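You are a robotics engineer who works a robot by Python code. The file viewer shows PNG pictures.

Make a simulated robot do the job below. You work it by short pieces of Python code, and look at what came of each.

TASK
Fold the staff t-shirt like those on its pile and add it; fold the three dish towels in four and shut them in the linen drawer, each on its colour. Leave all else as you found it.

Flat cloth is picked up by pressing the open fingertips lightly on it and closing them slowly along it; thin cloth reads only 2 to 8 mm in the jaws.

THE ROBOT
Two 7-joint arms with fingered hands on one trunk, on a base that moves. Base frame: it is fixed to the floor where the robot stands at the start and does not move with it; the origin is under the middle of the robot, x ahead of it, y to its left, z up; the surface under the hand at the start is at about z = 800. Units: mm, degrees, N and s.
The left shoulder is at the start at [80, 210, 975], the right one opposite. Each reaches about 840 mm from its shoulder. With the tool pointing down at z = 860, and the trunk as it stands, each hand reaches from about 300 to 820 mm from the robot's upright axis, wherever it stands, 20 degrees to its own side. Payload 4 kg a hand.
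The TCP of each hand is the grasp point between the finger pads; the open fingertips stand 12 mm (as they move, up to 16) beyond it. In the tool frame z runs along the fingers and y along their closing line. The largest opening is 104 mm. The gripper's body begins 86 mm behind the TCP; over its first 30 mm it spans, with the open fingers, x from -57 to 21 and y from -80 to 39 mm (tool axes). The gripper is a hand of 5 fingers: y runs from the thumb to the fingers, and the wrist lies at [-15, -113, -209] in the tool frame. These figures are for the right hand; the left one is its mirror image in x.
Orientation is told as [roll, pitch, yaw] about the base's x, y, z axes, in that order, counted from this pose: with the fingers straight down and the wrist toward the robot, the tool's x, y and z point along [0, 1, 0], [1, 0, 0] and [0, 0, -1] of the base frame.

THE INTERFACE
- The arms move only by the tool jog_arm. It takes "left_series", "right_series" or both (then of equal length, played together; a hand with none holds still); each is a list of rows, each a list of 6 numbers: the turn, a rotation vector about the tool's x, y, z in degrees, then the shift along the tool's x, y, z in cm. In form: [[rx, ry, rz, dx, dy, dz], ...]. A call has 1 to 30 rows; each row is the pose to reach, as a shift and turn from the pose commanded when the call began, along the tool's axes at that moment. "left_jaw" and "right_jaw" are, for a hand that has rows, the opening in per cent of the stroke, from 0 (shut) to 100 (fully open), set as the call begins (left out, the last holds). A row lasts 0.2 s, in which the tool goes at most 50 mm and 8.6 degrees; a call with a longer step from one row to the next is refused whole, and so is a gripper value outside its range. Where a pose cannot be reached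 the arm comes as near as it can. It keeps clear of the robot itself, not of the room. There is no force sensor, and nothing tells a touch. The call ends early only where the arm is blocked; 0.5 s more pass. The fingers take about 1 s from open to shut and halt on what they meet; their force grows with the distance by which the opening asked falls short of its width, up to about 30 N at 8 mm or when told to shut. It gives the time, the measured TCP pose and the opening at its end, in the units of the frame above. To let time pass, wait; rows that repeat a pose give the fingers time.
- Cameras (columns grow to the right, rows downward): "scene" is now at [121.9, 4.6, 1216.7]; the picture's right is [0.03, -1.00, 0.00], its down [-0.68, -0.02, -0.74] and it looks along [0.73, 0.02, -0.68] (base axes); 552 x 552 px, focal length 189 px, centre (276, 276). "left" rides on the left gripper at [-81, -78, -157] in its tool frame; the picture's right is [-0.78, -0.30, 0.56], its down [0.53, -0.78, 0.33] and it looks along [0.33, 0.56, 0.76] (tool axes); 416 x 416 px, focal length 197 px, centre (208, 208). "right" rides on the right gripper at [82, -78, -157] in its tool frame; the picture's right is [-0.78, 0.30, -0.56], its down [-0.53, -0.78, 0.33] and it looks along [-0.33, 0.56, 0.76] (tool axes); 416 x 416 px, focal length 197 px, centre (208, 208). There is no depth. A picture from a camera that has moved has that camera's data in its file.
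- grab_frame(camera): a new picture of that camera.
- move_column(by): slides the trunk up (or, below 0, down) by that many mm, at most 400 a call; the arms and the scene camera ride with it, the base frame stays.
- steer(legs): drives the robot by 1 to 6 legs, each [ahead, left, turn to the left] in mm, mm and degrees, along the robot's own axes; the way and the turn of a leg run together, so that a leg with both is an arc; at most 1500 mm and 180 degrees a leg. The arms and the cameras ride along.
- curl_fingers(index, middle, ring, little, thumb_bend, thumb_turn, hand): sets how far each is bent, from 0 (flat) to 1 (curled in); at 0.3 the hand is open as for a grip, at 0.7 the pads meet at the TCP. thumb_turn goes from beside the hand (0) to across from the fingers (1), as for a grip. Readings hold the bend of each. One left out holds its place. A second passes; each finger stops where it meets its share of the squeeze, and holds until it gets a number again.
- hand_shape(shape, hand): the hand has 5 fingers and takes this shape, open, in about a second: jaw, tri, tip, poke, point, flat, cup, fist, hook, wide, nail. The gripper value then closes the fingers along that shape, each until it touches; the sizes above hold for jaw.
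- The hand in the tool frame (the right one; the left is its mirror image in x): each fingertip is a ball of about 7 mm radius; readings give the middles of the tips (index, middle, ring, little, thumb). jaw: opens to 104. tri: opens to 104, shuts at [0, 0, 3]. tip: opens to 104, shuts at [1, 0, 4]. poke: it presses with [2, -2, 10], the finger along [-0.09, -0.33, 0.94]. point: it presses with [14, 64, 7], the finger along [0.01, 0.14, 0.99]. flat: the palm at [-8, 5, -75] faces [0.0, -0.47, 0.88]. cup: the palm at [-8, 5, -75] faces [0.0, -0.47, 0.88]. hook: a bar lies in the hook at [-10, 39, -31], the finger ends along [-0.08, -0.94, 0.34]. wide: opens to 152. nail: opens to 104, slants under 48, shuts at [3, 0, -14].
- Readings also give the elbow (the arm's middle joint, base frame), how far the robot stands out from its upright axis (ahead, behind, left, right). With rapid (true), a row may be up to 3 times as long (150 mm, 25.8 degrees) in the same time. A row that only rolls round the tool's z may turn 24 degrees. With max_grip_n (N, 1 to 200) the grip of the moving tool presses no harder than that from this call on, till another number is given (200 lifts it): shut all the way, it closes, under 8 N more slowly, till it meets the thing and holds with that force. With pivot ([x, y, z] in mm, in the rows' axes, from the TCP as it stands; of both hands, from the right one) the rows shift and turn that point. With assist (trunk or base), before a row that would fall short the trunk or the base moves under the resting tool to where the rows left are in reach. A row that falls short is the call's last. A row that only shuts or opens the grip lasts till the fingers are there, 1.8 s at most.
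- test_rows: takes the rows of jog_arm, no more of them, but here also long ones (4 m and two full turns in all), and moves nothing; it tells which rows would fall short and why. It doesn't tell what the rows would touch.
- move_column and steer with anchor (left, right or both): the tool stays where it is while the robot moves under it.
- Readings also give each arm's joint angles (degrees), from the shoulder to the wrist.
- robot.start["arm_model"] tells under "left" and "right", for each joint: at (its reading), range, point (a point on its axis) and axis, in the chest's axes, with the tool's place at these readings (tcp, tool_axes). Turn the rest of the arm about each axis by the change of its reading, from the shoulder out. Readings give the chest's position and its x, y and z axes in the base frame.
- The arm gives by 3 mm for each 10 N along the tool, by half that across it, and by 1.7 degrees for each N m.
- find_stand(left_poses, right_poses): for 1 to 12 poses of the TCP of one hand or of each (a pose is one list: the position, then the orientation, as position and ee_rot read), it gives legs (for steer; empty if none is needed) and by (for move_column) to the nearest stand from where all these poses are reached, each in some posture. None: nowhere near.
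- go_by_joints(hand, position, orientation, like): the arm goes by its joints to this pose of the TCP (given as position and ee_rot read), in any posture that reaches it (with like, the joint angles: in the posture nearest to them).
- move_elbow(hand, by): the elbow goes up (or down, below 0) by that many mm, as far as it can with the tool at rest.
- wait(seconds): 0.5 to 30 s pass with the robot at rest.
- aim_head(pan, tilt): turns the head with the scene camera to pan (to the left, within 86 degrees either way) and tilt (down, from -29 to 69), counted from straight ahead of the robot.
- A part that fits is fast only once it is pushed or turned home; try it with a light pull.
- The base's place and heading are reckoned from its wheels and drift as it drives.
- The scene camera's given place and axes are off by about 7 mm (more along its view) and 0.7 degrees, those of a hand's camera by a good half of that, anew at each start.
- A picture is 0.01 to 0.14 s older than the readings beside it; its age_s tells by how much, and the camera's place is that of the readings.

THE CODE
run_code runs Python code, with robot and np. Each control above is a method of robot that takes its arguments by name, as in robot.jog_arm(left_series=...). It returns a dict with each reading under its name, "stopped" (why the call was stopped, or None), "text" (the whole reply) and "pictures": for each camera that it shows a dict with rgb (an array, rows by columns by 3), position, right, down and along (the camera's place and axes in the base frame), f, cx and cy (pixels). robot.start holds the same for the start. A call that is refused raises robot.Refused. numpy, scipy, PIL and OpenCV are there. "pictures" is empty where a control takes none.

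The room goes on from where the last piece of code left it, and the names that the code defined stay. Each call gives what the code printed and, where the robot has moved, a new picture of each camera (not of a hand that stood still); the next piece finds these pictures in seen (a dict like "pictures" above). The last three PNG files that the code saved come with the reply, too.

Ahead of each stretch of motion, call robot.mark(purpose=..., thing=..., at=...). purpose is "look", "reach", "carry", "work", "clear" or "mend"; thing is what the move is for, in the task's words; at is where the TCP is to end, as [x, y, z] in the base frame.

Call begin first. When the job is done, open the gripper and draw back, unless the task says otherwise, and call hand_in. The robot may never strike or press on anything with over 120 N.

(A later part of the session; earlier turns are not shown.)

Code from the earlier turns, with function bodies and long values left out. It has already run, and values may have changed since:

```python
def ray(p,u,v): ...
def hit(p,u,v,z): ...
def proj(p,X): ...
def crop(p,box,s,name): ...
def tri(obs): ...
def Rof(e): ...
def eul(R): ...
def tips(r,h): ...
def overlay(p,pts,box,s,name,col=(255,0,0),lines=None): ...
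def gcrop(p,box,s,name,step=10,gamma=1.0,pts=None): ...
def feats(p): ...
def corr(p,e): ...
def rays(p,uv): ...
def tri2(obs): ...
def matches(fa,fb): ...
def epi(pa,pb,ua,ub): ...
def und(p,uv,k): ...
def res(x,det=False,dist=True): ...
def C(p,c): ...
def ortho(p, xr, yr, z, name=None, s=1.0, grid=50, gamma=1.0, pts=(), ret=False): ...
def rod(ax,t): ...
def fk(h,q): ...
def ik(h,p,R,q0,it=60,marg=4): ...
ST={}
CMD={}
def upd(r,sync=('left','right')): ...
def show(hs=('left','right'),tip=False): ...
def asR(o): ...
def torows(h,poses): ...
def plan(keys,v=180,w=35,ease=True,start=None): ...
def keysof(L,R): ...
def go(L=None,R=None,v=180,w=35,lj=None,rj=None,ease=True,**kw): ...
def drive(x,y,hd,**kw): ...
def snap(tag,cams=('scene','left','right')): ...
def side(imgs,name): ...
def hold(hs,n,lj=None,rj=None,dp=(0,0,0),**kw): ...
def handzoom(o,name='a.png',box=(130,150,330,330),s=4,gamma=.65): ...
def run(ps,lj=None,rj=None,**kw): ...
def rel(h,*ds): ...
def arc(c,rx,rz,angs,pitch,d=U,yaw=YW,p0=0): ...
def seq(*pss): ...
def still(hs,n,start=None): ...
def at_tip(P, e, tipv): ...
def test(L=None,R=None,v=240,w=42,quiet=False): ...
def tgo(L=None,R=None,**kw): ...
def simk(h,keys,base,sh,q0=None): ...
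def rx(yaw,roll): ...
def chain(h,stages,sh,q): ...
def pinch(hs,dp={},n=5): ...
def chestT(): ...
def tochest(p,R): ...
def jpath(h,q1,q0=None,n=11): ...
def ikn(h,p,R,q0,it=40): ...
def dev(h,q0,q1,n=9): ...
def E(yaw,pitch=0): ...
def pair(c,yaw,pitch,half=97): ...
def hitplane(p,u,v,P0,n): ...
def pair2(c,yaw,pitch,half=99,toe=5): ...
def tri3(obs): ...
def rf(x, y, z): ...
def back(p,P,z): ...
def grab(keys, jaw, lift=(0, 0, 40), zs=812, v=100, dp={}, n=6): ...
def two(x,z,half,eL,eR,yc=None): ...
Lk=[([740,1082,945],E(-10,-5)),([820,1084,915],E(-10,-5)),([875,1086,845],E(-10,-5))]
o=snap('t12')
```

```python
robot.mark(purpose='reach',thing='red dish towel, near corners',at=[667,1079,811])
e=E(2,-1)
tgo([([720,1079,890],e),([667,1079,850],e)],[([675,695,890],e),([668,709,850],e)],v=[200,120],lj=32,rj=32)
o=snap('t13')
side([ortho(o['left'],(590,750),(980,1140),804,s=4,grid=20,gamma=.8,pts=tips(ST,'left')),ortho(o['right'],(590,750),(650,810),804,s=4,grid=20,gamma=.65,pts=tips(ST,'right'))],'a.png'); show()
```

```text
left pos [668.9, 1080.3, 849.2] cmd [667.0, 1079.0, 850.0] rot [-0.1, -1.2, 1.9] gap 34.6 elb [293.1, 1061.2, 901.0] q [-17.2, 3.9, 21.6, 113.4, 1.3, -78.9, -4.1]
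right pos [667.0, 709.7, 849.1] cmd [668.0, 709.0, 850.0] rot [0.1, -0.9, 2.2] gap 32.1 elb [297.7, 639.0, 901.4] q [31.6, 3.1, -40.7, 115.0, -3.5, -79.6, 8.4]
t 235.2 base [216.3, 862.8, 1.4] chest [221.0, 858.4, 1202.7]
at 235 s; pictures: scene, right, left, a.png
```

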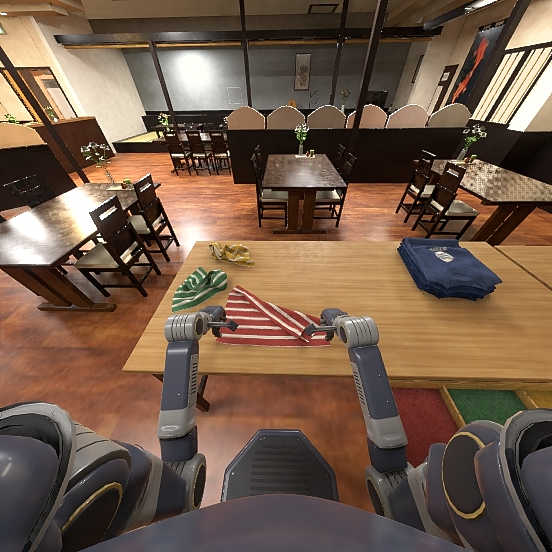

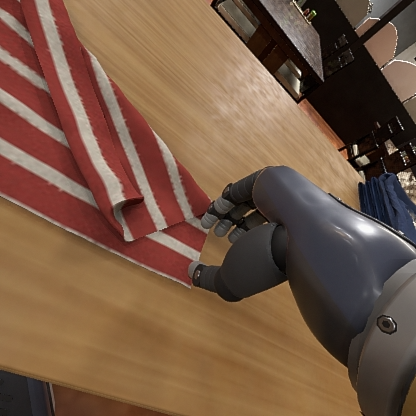

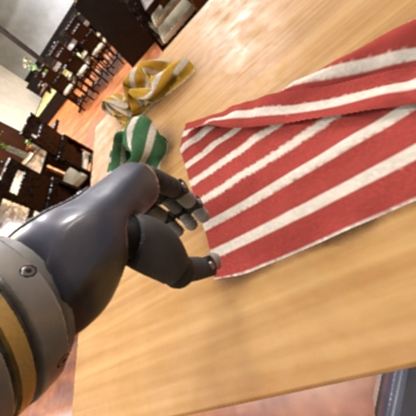

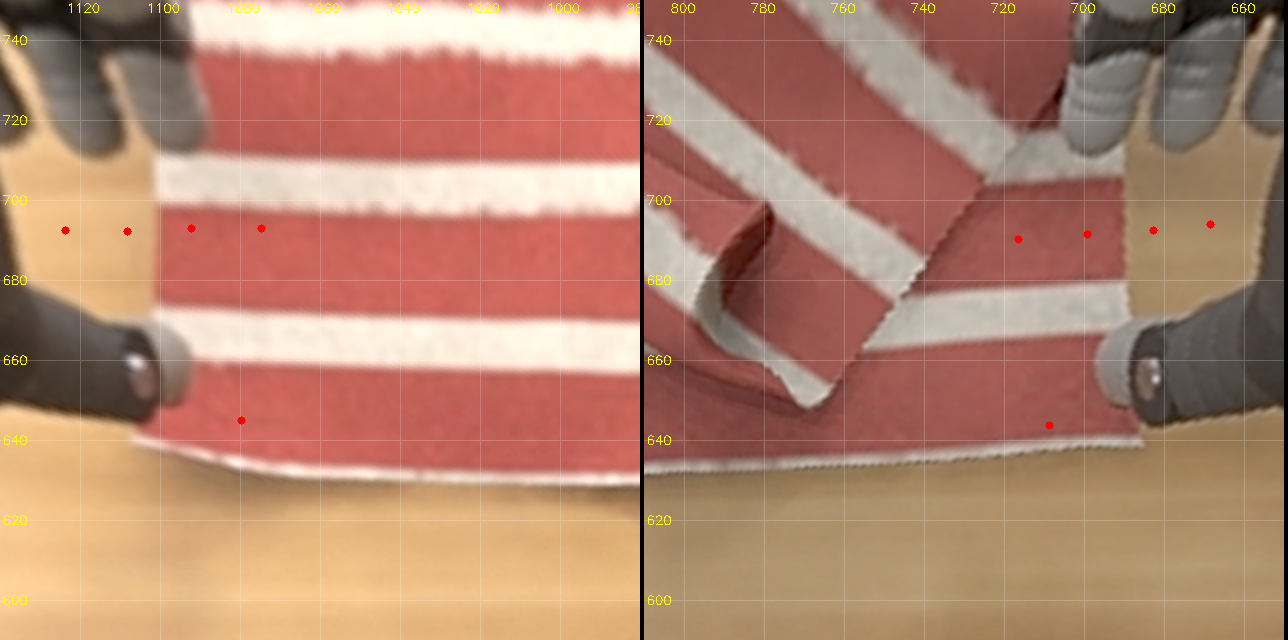

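```python
robot.mark(purpose='work',thing='red dish towel, lift by its corners',at=[660,895,1120])
grab({'left':((661,1079),e),'right':((670,709),e)},32,lift=(0,0,45),zs=810.5,v=60)
o=snap('t14'); handzoom(o,'b.png')
```

```text
left down [664.1, 1078.7, 812.4]
right down [671.1, 710.0, 813.0]
left shut [665.1, 1077.7, 813.7] [-6.0, 6.3, 4.9] [11.1, 2.3, 5.1] [0.7, -9.8, 3.7]
right shut [669.9, 710.5, 813.8] [5.8, 2.8, 4.9] [-10.9, 0.6, 4.5] [-0.3, -7.5, 4.8]
left up [662.5, 1079.2, 855.3] [-6.7, 2.4, 4.2] [12.0, 0.5, 4.6] [1.9, -6.3, 2.3]
right up [673.3, 710.4, 857.8] [6.6, 5.5, 5.0] [-10.7, 2.7, 4.4] [-1.0, -3.8, 3.3]
at 240 s; pictures: scene, right, left, b.png
```

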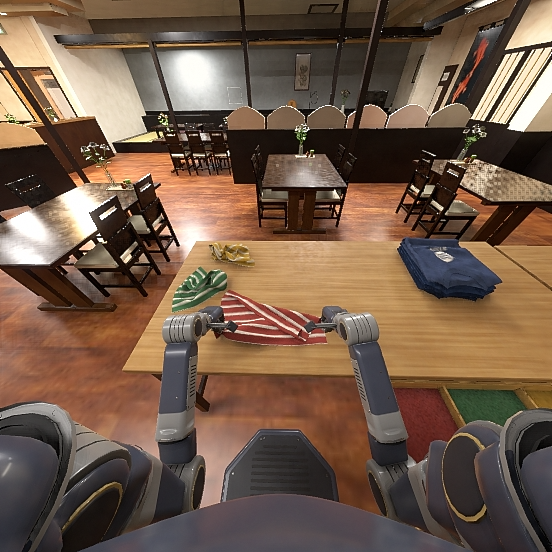

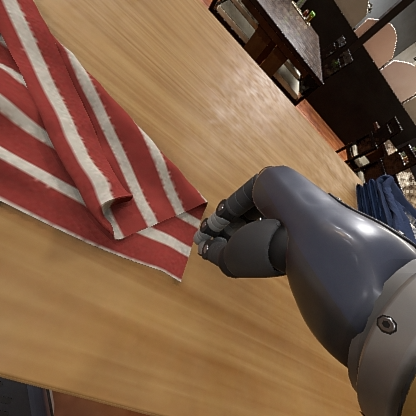

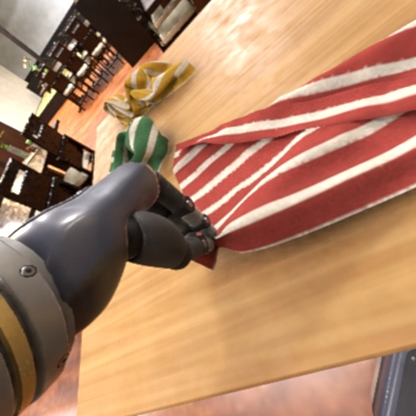

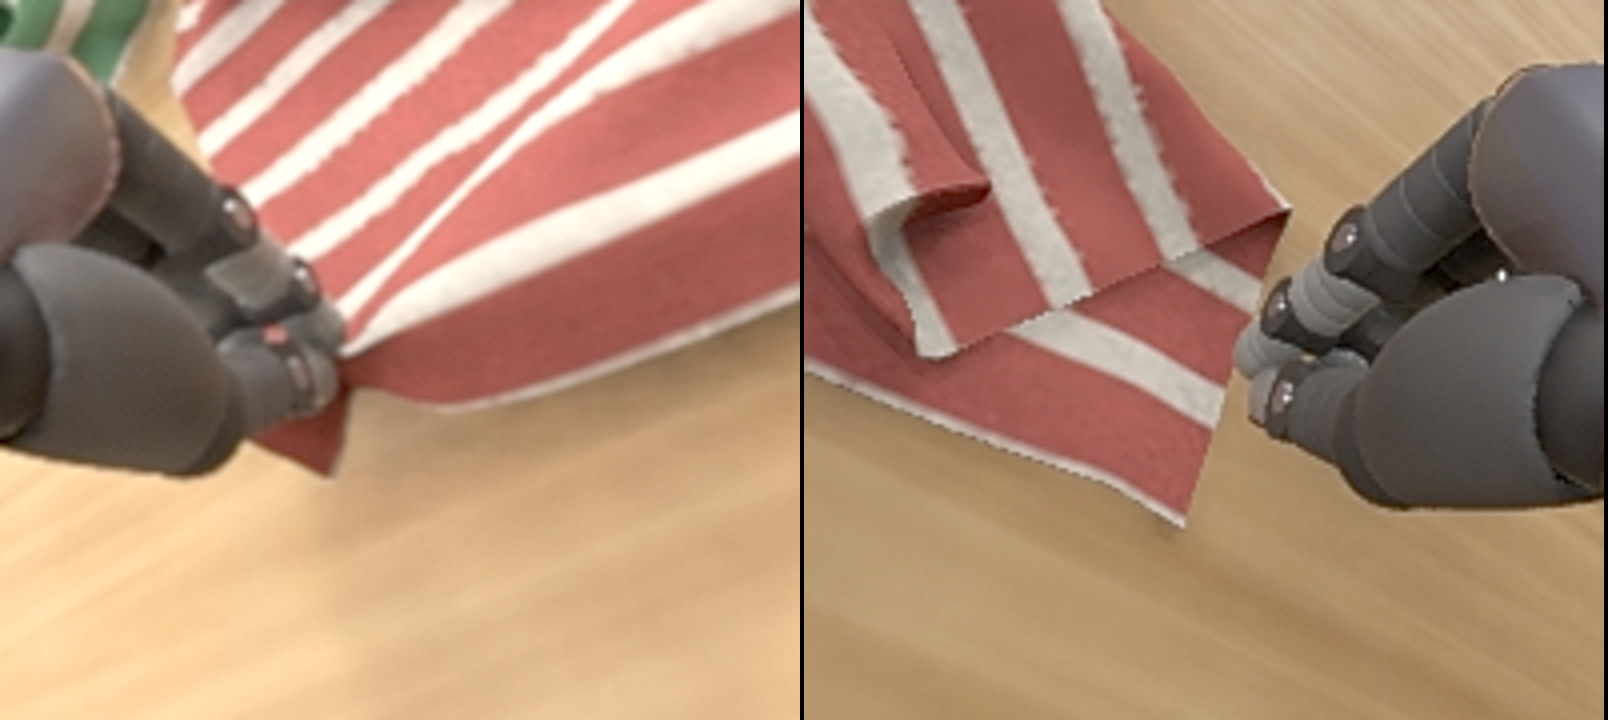

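```python
side([ortho(o['right'],(590,750),(650,810),803,s=5,grid=20,gamma=.65,pts=tips(ST,'right'))],'a.png')
```

```text
at 240 s; pictures: a.png
```

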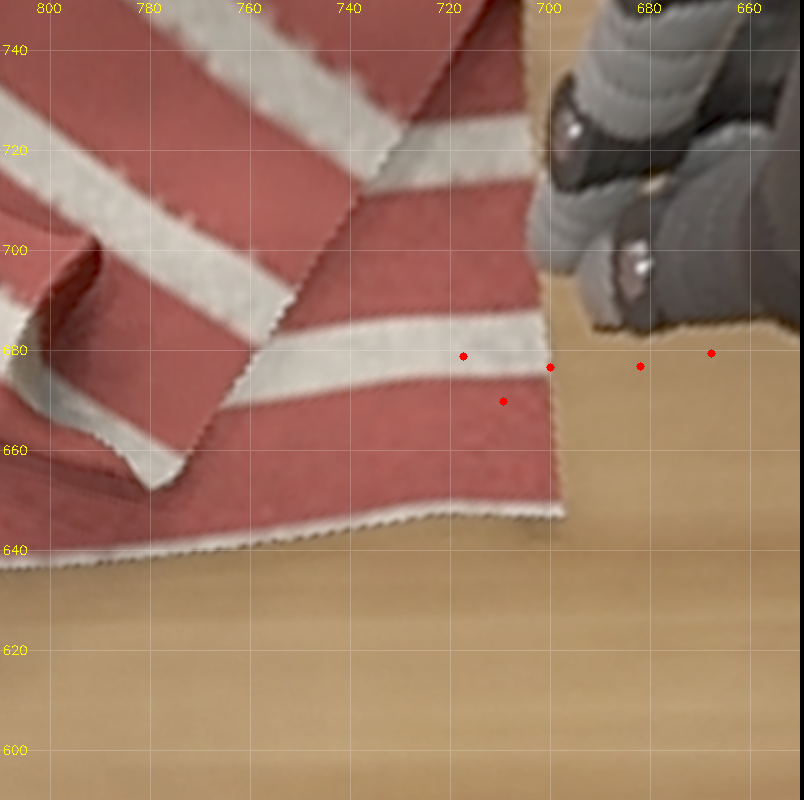

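```python
robot.mark(purpose='mend',thing='red dish towel, right corner',at=[683,718,811])
tgo(None,[([682,718,845],e)],v=60,rj=42)
grab({'right':((682,718),e)},42,lift=(-8,0,47),zs=810,v=60,n=7)
o=snap('t15'); handzoom(o,'b.png')
```

```text
right down [683.2, 719.4, 813.0]
right shut [683.4, 719.5, 813.5] [6.1, 1.7, 3.5] [-11.3, 2.3, 3.5] [-1.0, -13.6, 3.8]
right up [676.5, 717.7, 856.4] [7.1, 2.4, 4.1] [-10.4, -1.0, 2.8] [0.1, -5.8, 1.5]
at 246 s; pictures: scene, right, b.png
```

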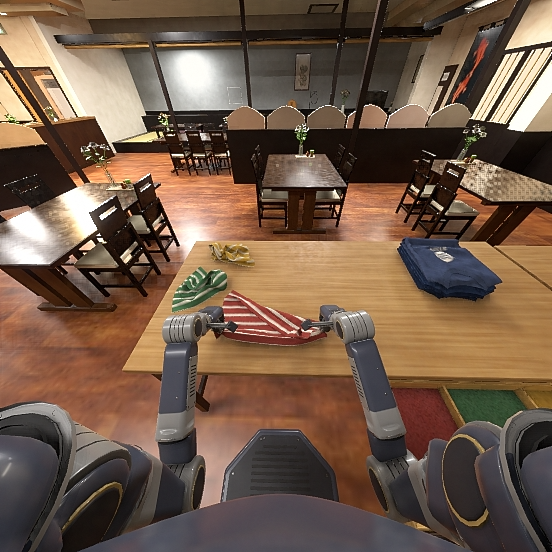

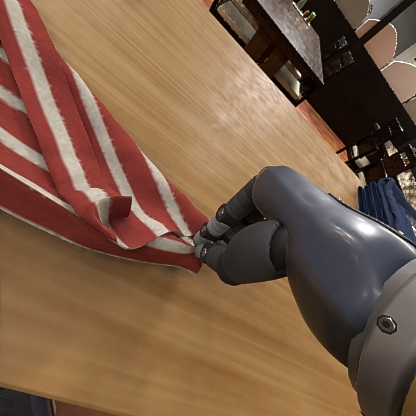

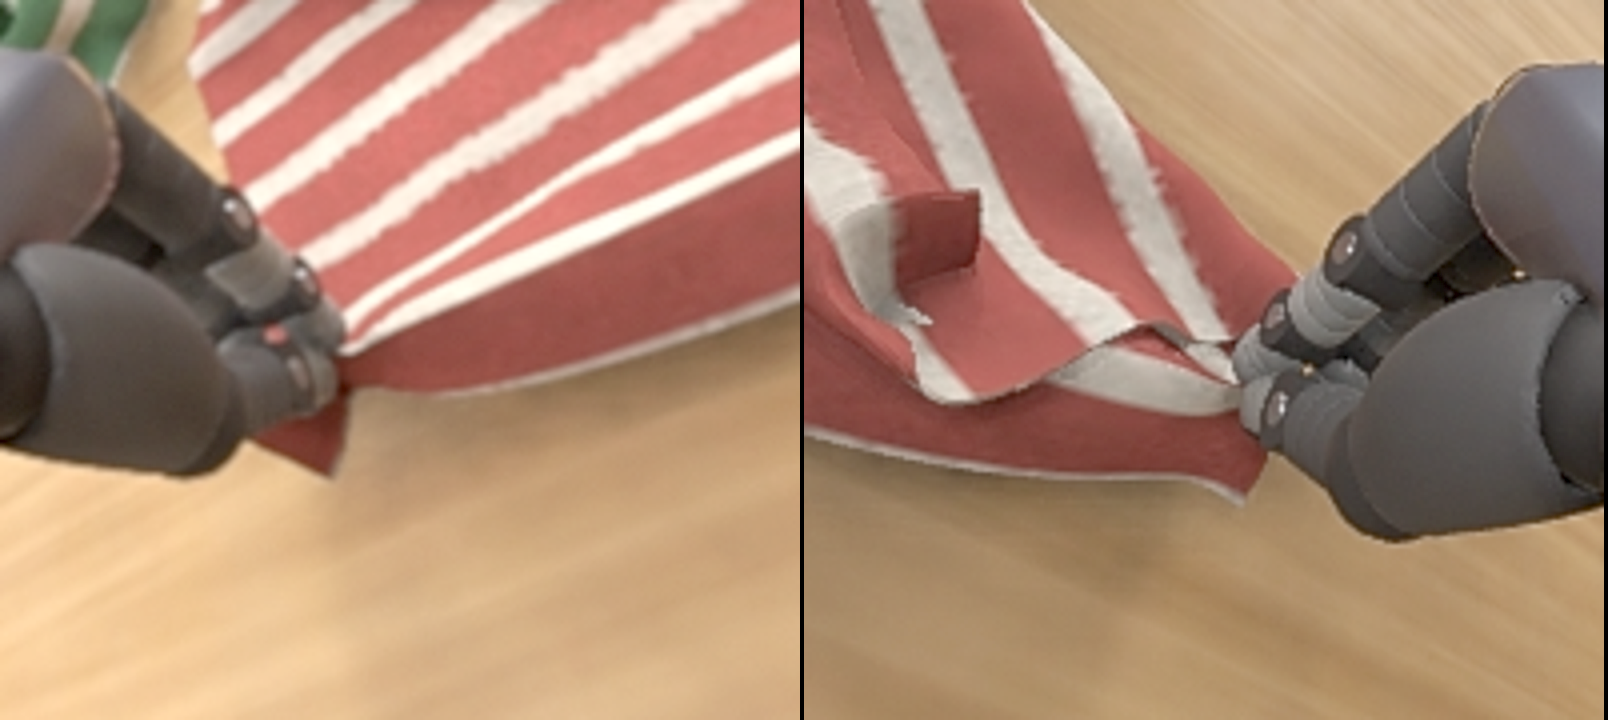

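```python
robot.mark(purpose='work',thing='red dish towel, hang it open',at=[650,885,1130])
YC=888
ks=[two(690,980,182,E(0,-10),E(4,-10)),two(680,1090,182,E(-3,-24),E(7,-24)),two(650,1135,182,E(-5,-30),E(9,-30))]
tgo([k[0] for k in ks],[k[1] for k in ks],v=170); show()
o=snap('t16'); gcrop(o['scene'],(170,220,390,400),5.5,'a.png',gamma=.75)
```

```text
left pos [646.4, 1070.8, 1133.5] cmd [644.0, 1068.2, 1135.0] rot [-0.2, -30.1, -4.9] gap 0.0 elb [473.4, 1051.7, 962.3] q [-4.8, 40.9, 16.0, 140.9, 9.4, -115.6, -10.9]
right pos [656.0, 706.1, 1134.5] cmd [656.0, 704.4, 1135.0] rot [-0.2, -29.8, 9.3] gap 0.2 elb [482.0, 566.5, 973.8] q [24.2, 44.0, -26.2, 140.9, 19.3, -109.8, 18.9]
t 248.0 base [216.2, 862.8, 1.4] chest [219.9, 857.4, 1203.4]
at 248 s; pictures: scene, right, left, a.png
```

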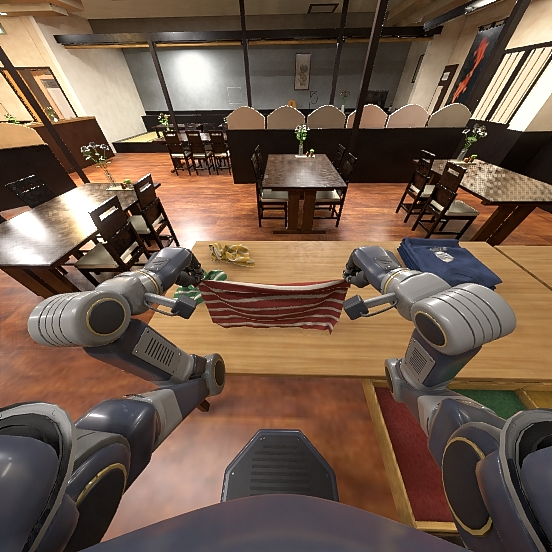

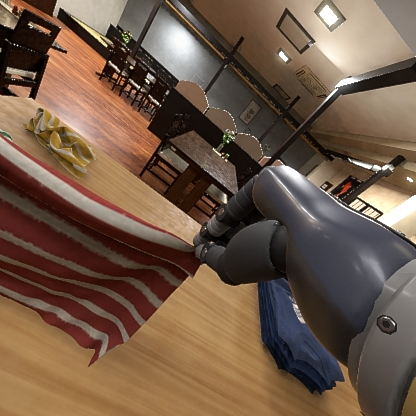

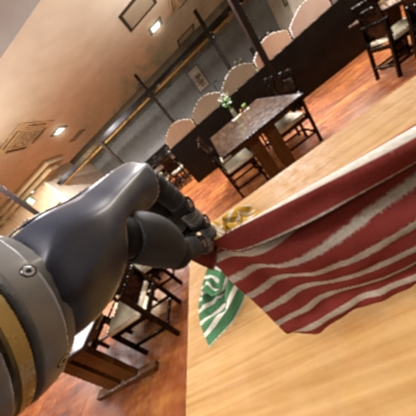

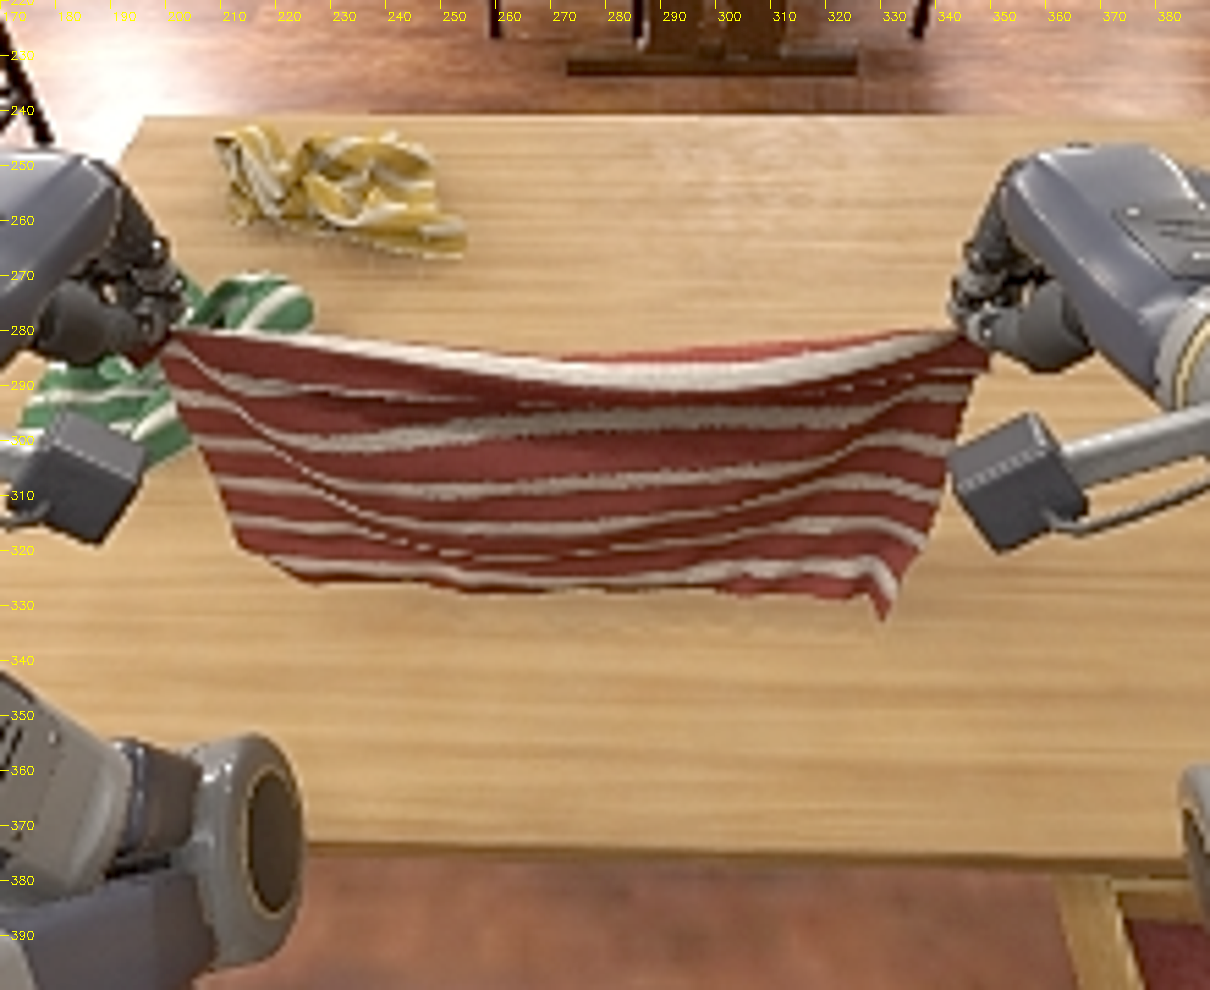

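```python
robot.mark(purpose='work',thing='red dish towel, lay flat',at=[895,890,860])
ks=[two(618,1090,183,E(-3,-26),E(7,-26)),two(640,1050,183,E(-2,-20),E(6,-20)),two(720,985,183,E(0,-10),E(4,-10)),two(820,905,183,E(2,0),E(2,0)),two(890,860,183,E(2,5),E(2,5))]
tgo([k[0] for k in ks],[k[1] for k in ks],v=[110,100,130,130,110]); show()
o=snap('t17'); ortho(o['scene'],(540,1000),(600,1180),803,'a.png',s=2.2,gamma=.75)
```

```text
10 rows: left hand would fall short: row 1, 2 (row 1: the arm would meet the robot's body; short by 6.0 mm and 0.0 degrees; another posture of the arm reaches the last pose; with assist the robot looks for a place from which the rows are in reach) | right hand would fall short: row 1, 2 (row 1: the arm would meet the robot's body; short by 6.0 mm and 0.0 degrees; another posture of the arm reaches the last pose; with assist the robot looks for a place from which the rows are in reach)
Traceback (most recent call last):
  File "code92", line 4, in <module>
    tgo([k[0] for k in ks],[k[1] for k in ks],v=[110,100,130,130,110]); show()
    ~~~^^^^^^^^^^^^^^^^^^^^^^^^^^^^^^^^^^^^^^^^^^^^^^^^^^^^^^^^^^^^^^^
  File "code26", line 10, in tgo
    if not test(L,R,quiet=True): raise RuntimeError('not in reach, nothing moved')
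                                 ^^^^^^^^^^^^^^^^^^^^^^^^^^^^^^^^^^^^^^^^^^^^^^^^^
RuntimeError: not in reach, nothing moved
at 248 s; pictures: scene
```

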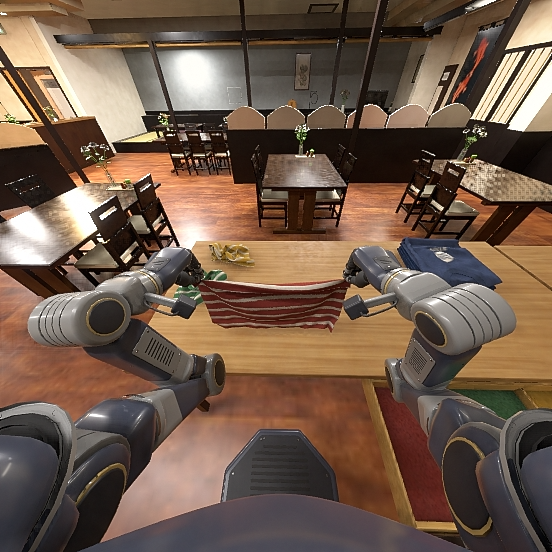

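```python
ks=[two(645,1090,183,E(-3,-26),E(7,-26)),two(668,1050,183,E(-2,-20),E(6,-20)),two(745,985,183,E(0,-10),E(4,-10)),two(845,905,183,E(2,0),E(2,0)),two(912,862,183,E(2,0),E(2,0))]
tgo([k[0] for k in ks],[k[1] for k in ks],v=[110,100,130,130,110]); show()
o=snap('t17'); ortho(o['scene'],(540,1000),(600,1180),803,'a.png',s=2.2,gamma=.75)
```

```text
left pos [909.4, 1077.3, 862.8] cmd [905.9, 1077.9, 862.0] rot [-0.1, -0.3, 2.0] gap 0.0 elb [504.5, 1054.6, 992.6] q [-4.6, 48.5, 11.5, 54.9, -5.8, -65.3, -4.6]
right pos [919.3, 715.3, 861.5] cmd [918.1, 712.1, 862.0] rot [0.0, -0.1, 2.3] gap 0.2 elb [525.0, 603.3, 1001.3] q [10.3, 52.0, -31.8, 53.4, 15.5, -63.6, 15.5]
t 253.9 base [216.3, 862.8, 1.4] chest [224.6, 857.9, 1201.9]
at 254 s; pictures: scene, right, left, a.png
```

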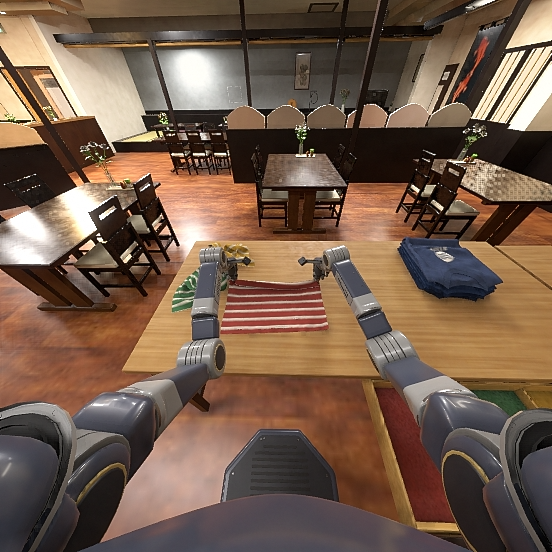

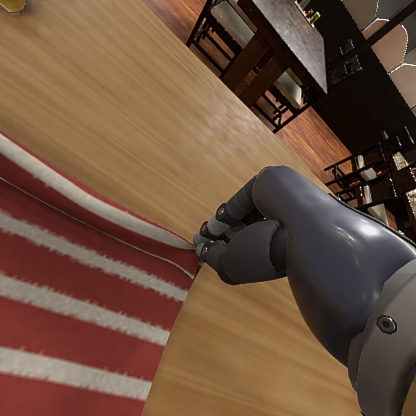

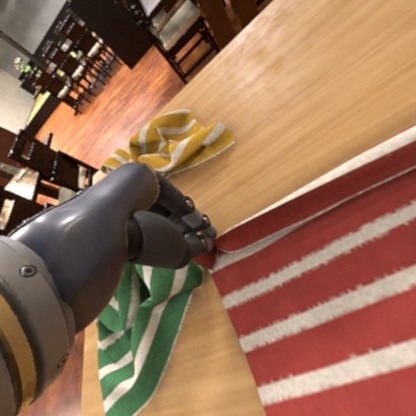

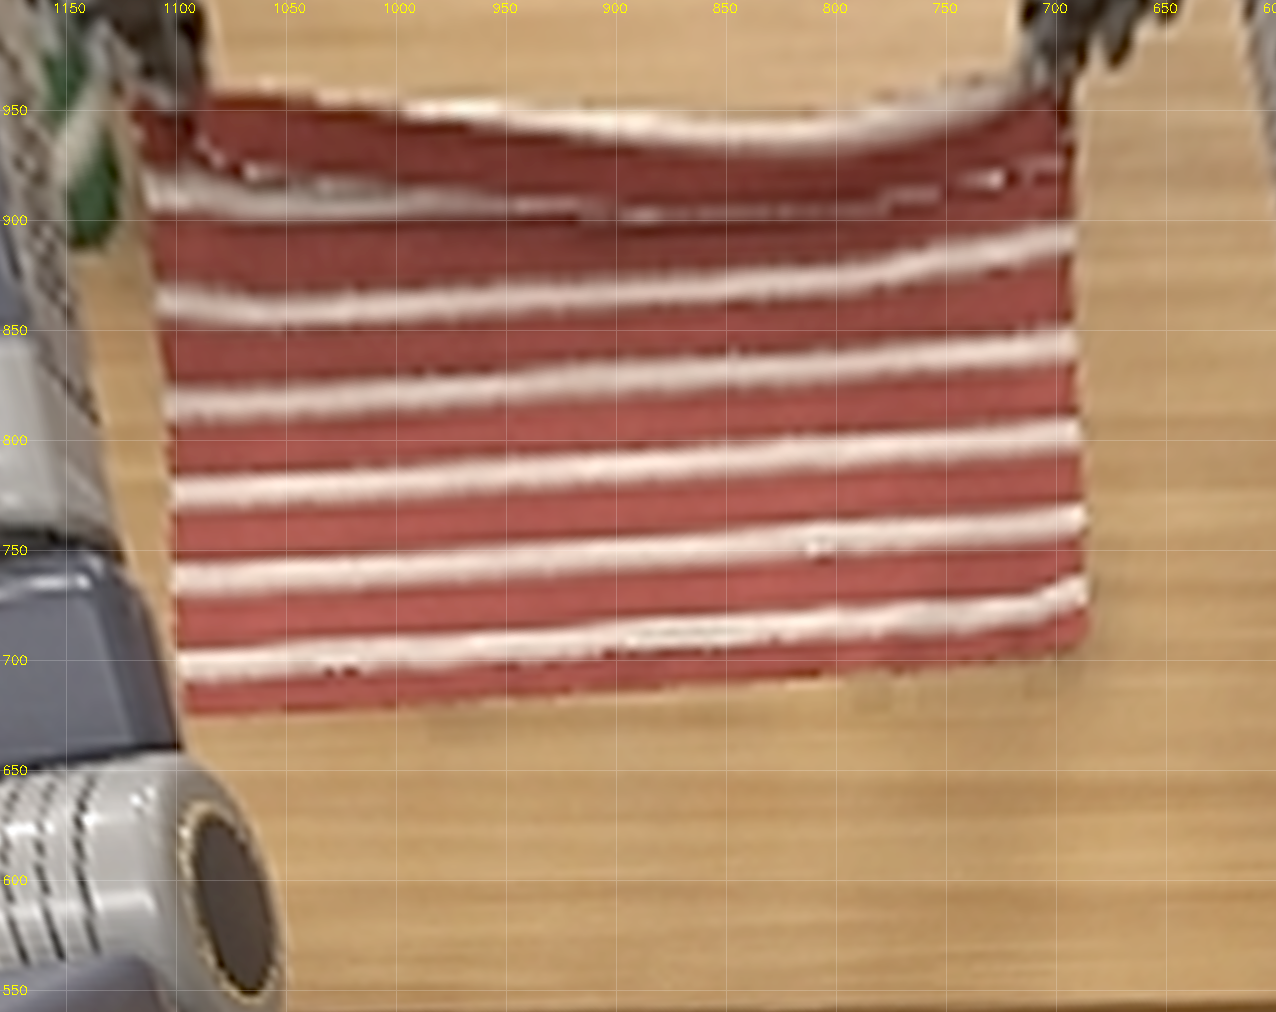

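```python
robot.mark(purpose='work',thing='red dish towel, first fold',at=[750,895,820])
e4=E(4,0)
Lk=[([870,1081,895],e4),([812,1080,908],e4),([760,1078,868],e4),([733,1077,824],e4)]
Rk=[([888,714,885],e4),([840,713,892],e4),([797,712,860],e4),([775,711,824],e4)]
tgo(Lk,Rk,v=100); show()
o=snap('t18'); ortho(o['scene'],(600,920),(620,1160),808,'a.png',s=2.6,gamma=.75); handzoom(o,'b.png',box=(130,130,416,380),s=2.8)
```

```text
left pos [735.2, 1077.6, 824.2] cmd [733.0, 1077.0, 824.0] rot [-0.1, 0.1, 4.0] gap 0.0 elb [348.3, 1058.1, 907.2] q [-9.3, 14.3, 12.5, 97.4, -2.4, -74.3, -1.3]
right pos [776.3, 713.0, 822.8] cmd [775.0, 711.0, 824.0] rot [0.3, 0.3, 4.0] gap 0.2 elb [399.5, 599.0, 921.8] q [23.2, 23.9, -37.3, 89.5, 6.6, -72.3, 13.8]
t 257.0 base [216.3, 862.8, 1.4] chest [220.3, 858.6, 1202.0]
at 257 s; pictures: scene, right, left, a.png, b.png
```

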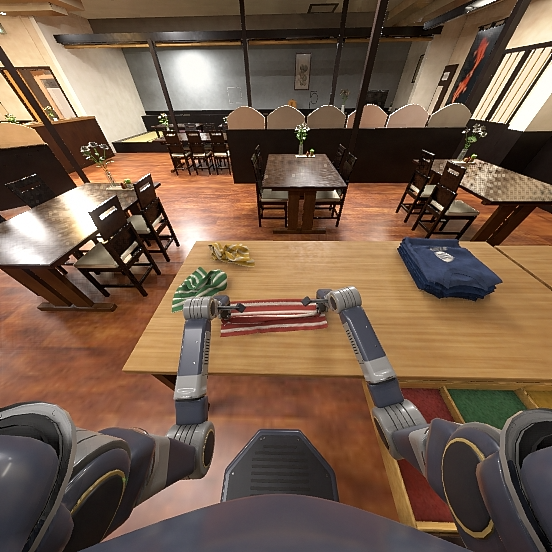

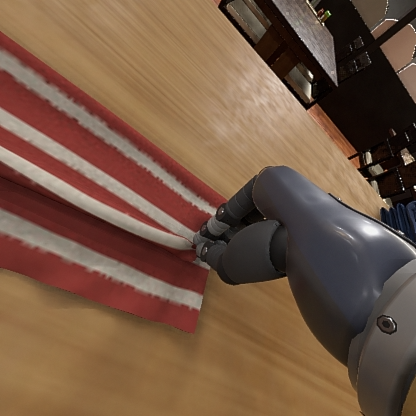

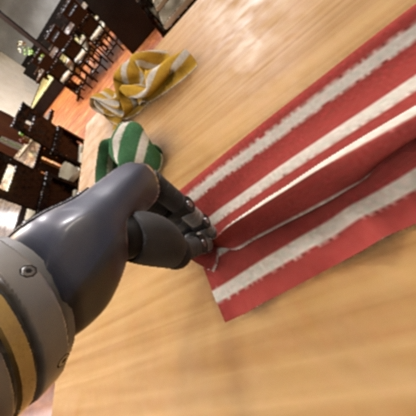

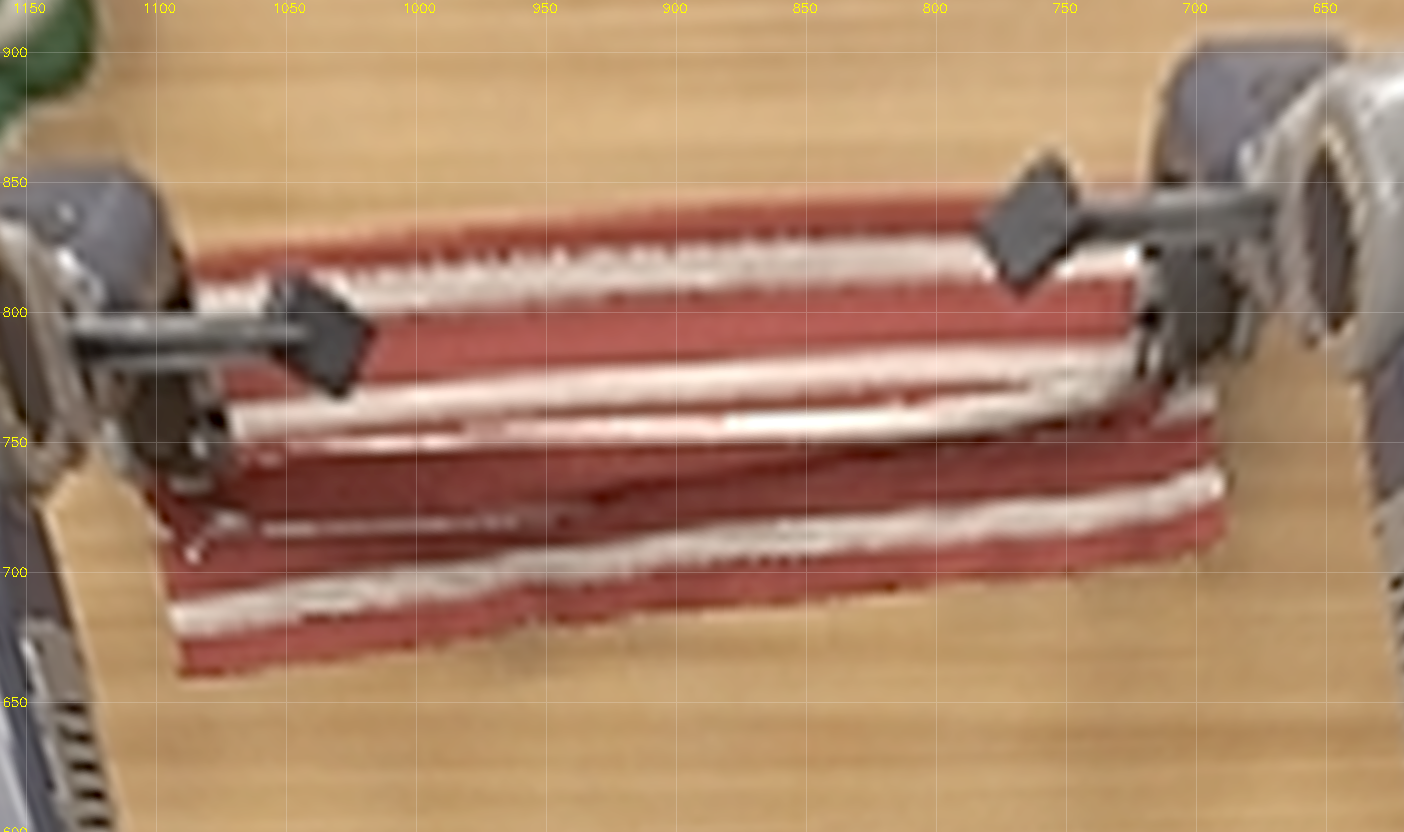

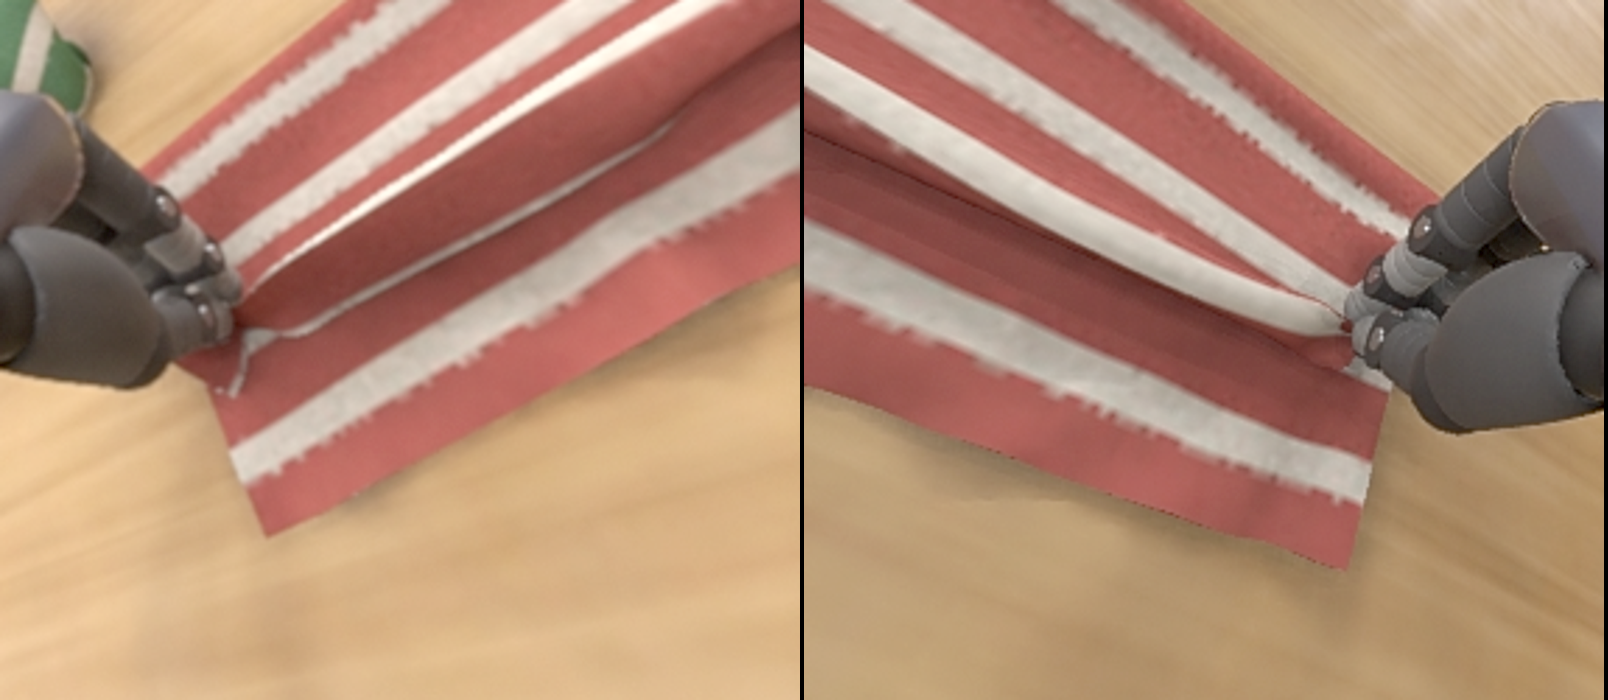

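```python
Lk=[([728,1077,842],E(6,15)),([708,1075,842],E(6,36)),([700,1074,824],E(6,42))]
Rk=[([774,712,842],E(6,15)),([766,712,842],E(6,36)),([769,712,824],E(6,42))]
tgo(Lk,Rk,v=[60,60,45],w=38); show()
o=snap('t19'); ortho(o['scene'],(600,920),(620,1160),808,'a.png',s=2.6,gamma=.75); handzoom(o,'b.png',box=(130,130,416,380),s=2.8)
```

```text
left pos [701.5, 1076.4, 823.3] cmd [700.0, 1074.0, 824.0] rot [-0.3, 41.8, 5.8] gap 0.0 elb [469.4, 1053.7, 963.0] q [-4.8, 39.9, 12.2, 65.9, -8.0, -109.7, -2.0]
right pos [770.0, 712.3, 825.2] cmd [769.0, 712.0, 824.0] rot [-0.2, 41.9, 5.9] gap 0.2 elb [539.7, 613.8, 1021.9] q [7.4, 55.7, -32.8, 43.4, 27.3, -98.7, 9.9]
t 259.1 base [216.3, 862.8, 1.4] chest [221.1, 857.0, 1202.4]
at 259 s; pictures: scene, right, left, a.png, b.png
```

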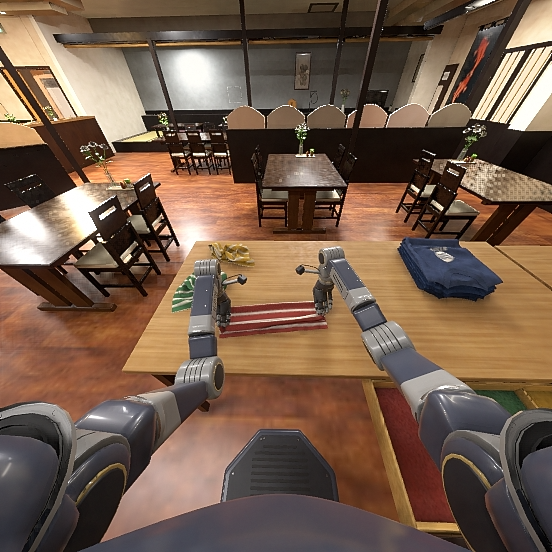

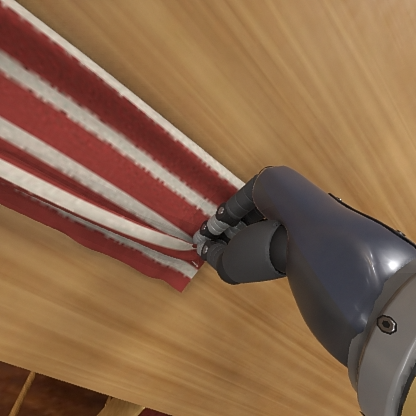

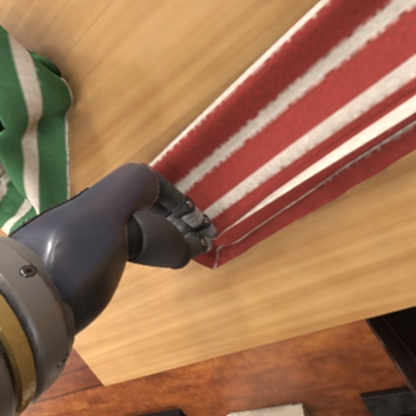

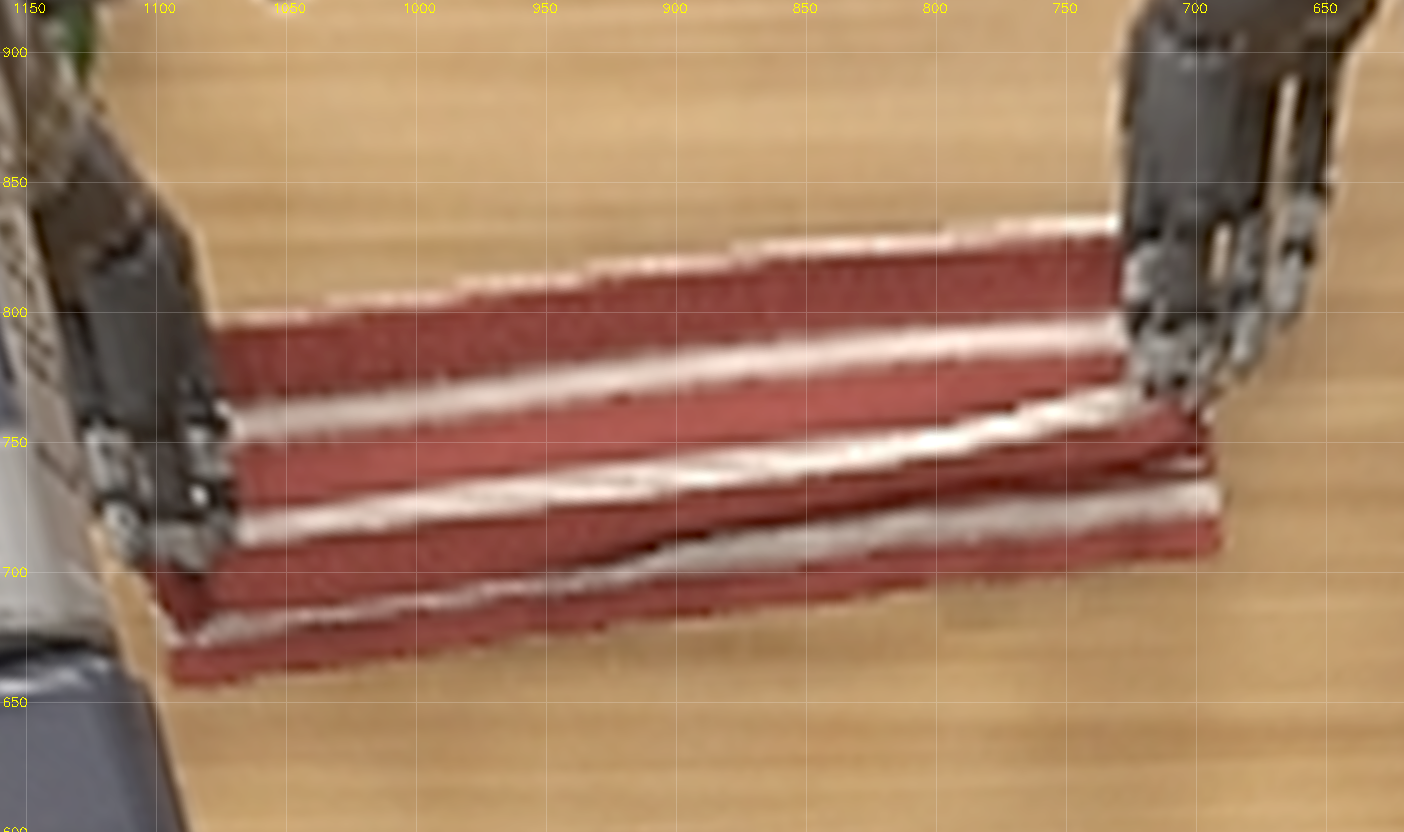

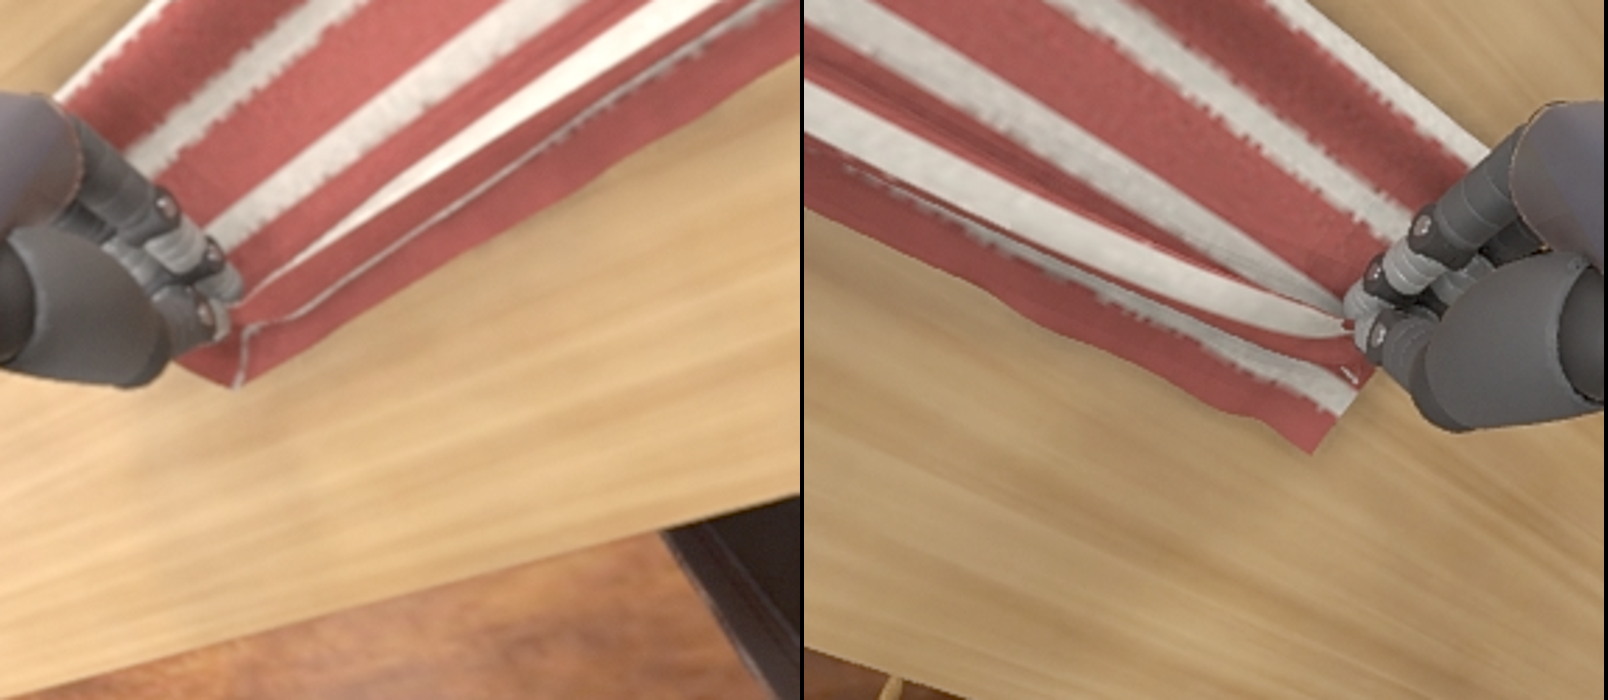

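```python
o=snap('r0')
show(['left','right'])
print(CMD)
ortho(o['scene'],(550,1050),(600,1250),803,'a.png',s=1.4)
handzoom(o,'b.png')
```

```text
left pos [701.5, 1076.4, 823.3] cmd [700.0, 1074.0, 824.0] rot [-0.3, 41.8, 5.8] gap 0.0 elb [469.4, 1053.7, 963.0] q [-4.8, 39.9, 12.2, 65.9, -8.0, -109.7, -2.0]
right pos [770.0, 712.3, 825.2] cmd [769.0, 712.0, 824.0] rot [-0.2, 41.9, 5.9] gap 0.2 elb [539.7, 613.8, 1021.9] q [7.4, 55.7, -32.8, 43.4, 27.3, -98.7, 9.9]
t 259.1 base [216.3, 862.8, 1.4] chest [221.1, 857.0, 1202.4]
{'left': (array([ 700., 1074.,  824.]), array([[-1.04528463e-01,  7.39073800e-01, -6.65465039e-01],
       [ 9.94521895e-01,  7.76797866e-02, -6.99431940e-02],
       [ 1.11022302e-16, -6.69130606e-01, -7.43144825e-01]])), 'right': (array([769., 712., 824.]), array([[-1.04528463e-01,  7.39073800e-01, -6.65465039e-01],
       [ 9.94521895e-01,  7.76797866e-02, -6.99431940e-02],
       [ 1.11022302e-16, -6.69130606e-01, -7.43144825e-01]]))}
at 259 s; pictures: a.png, b.png
```

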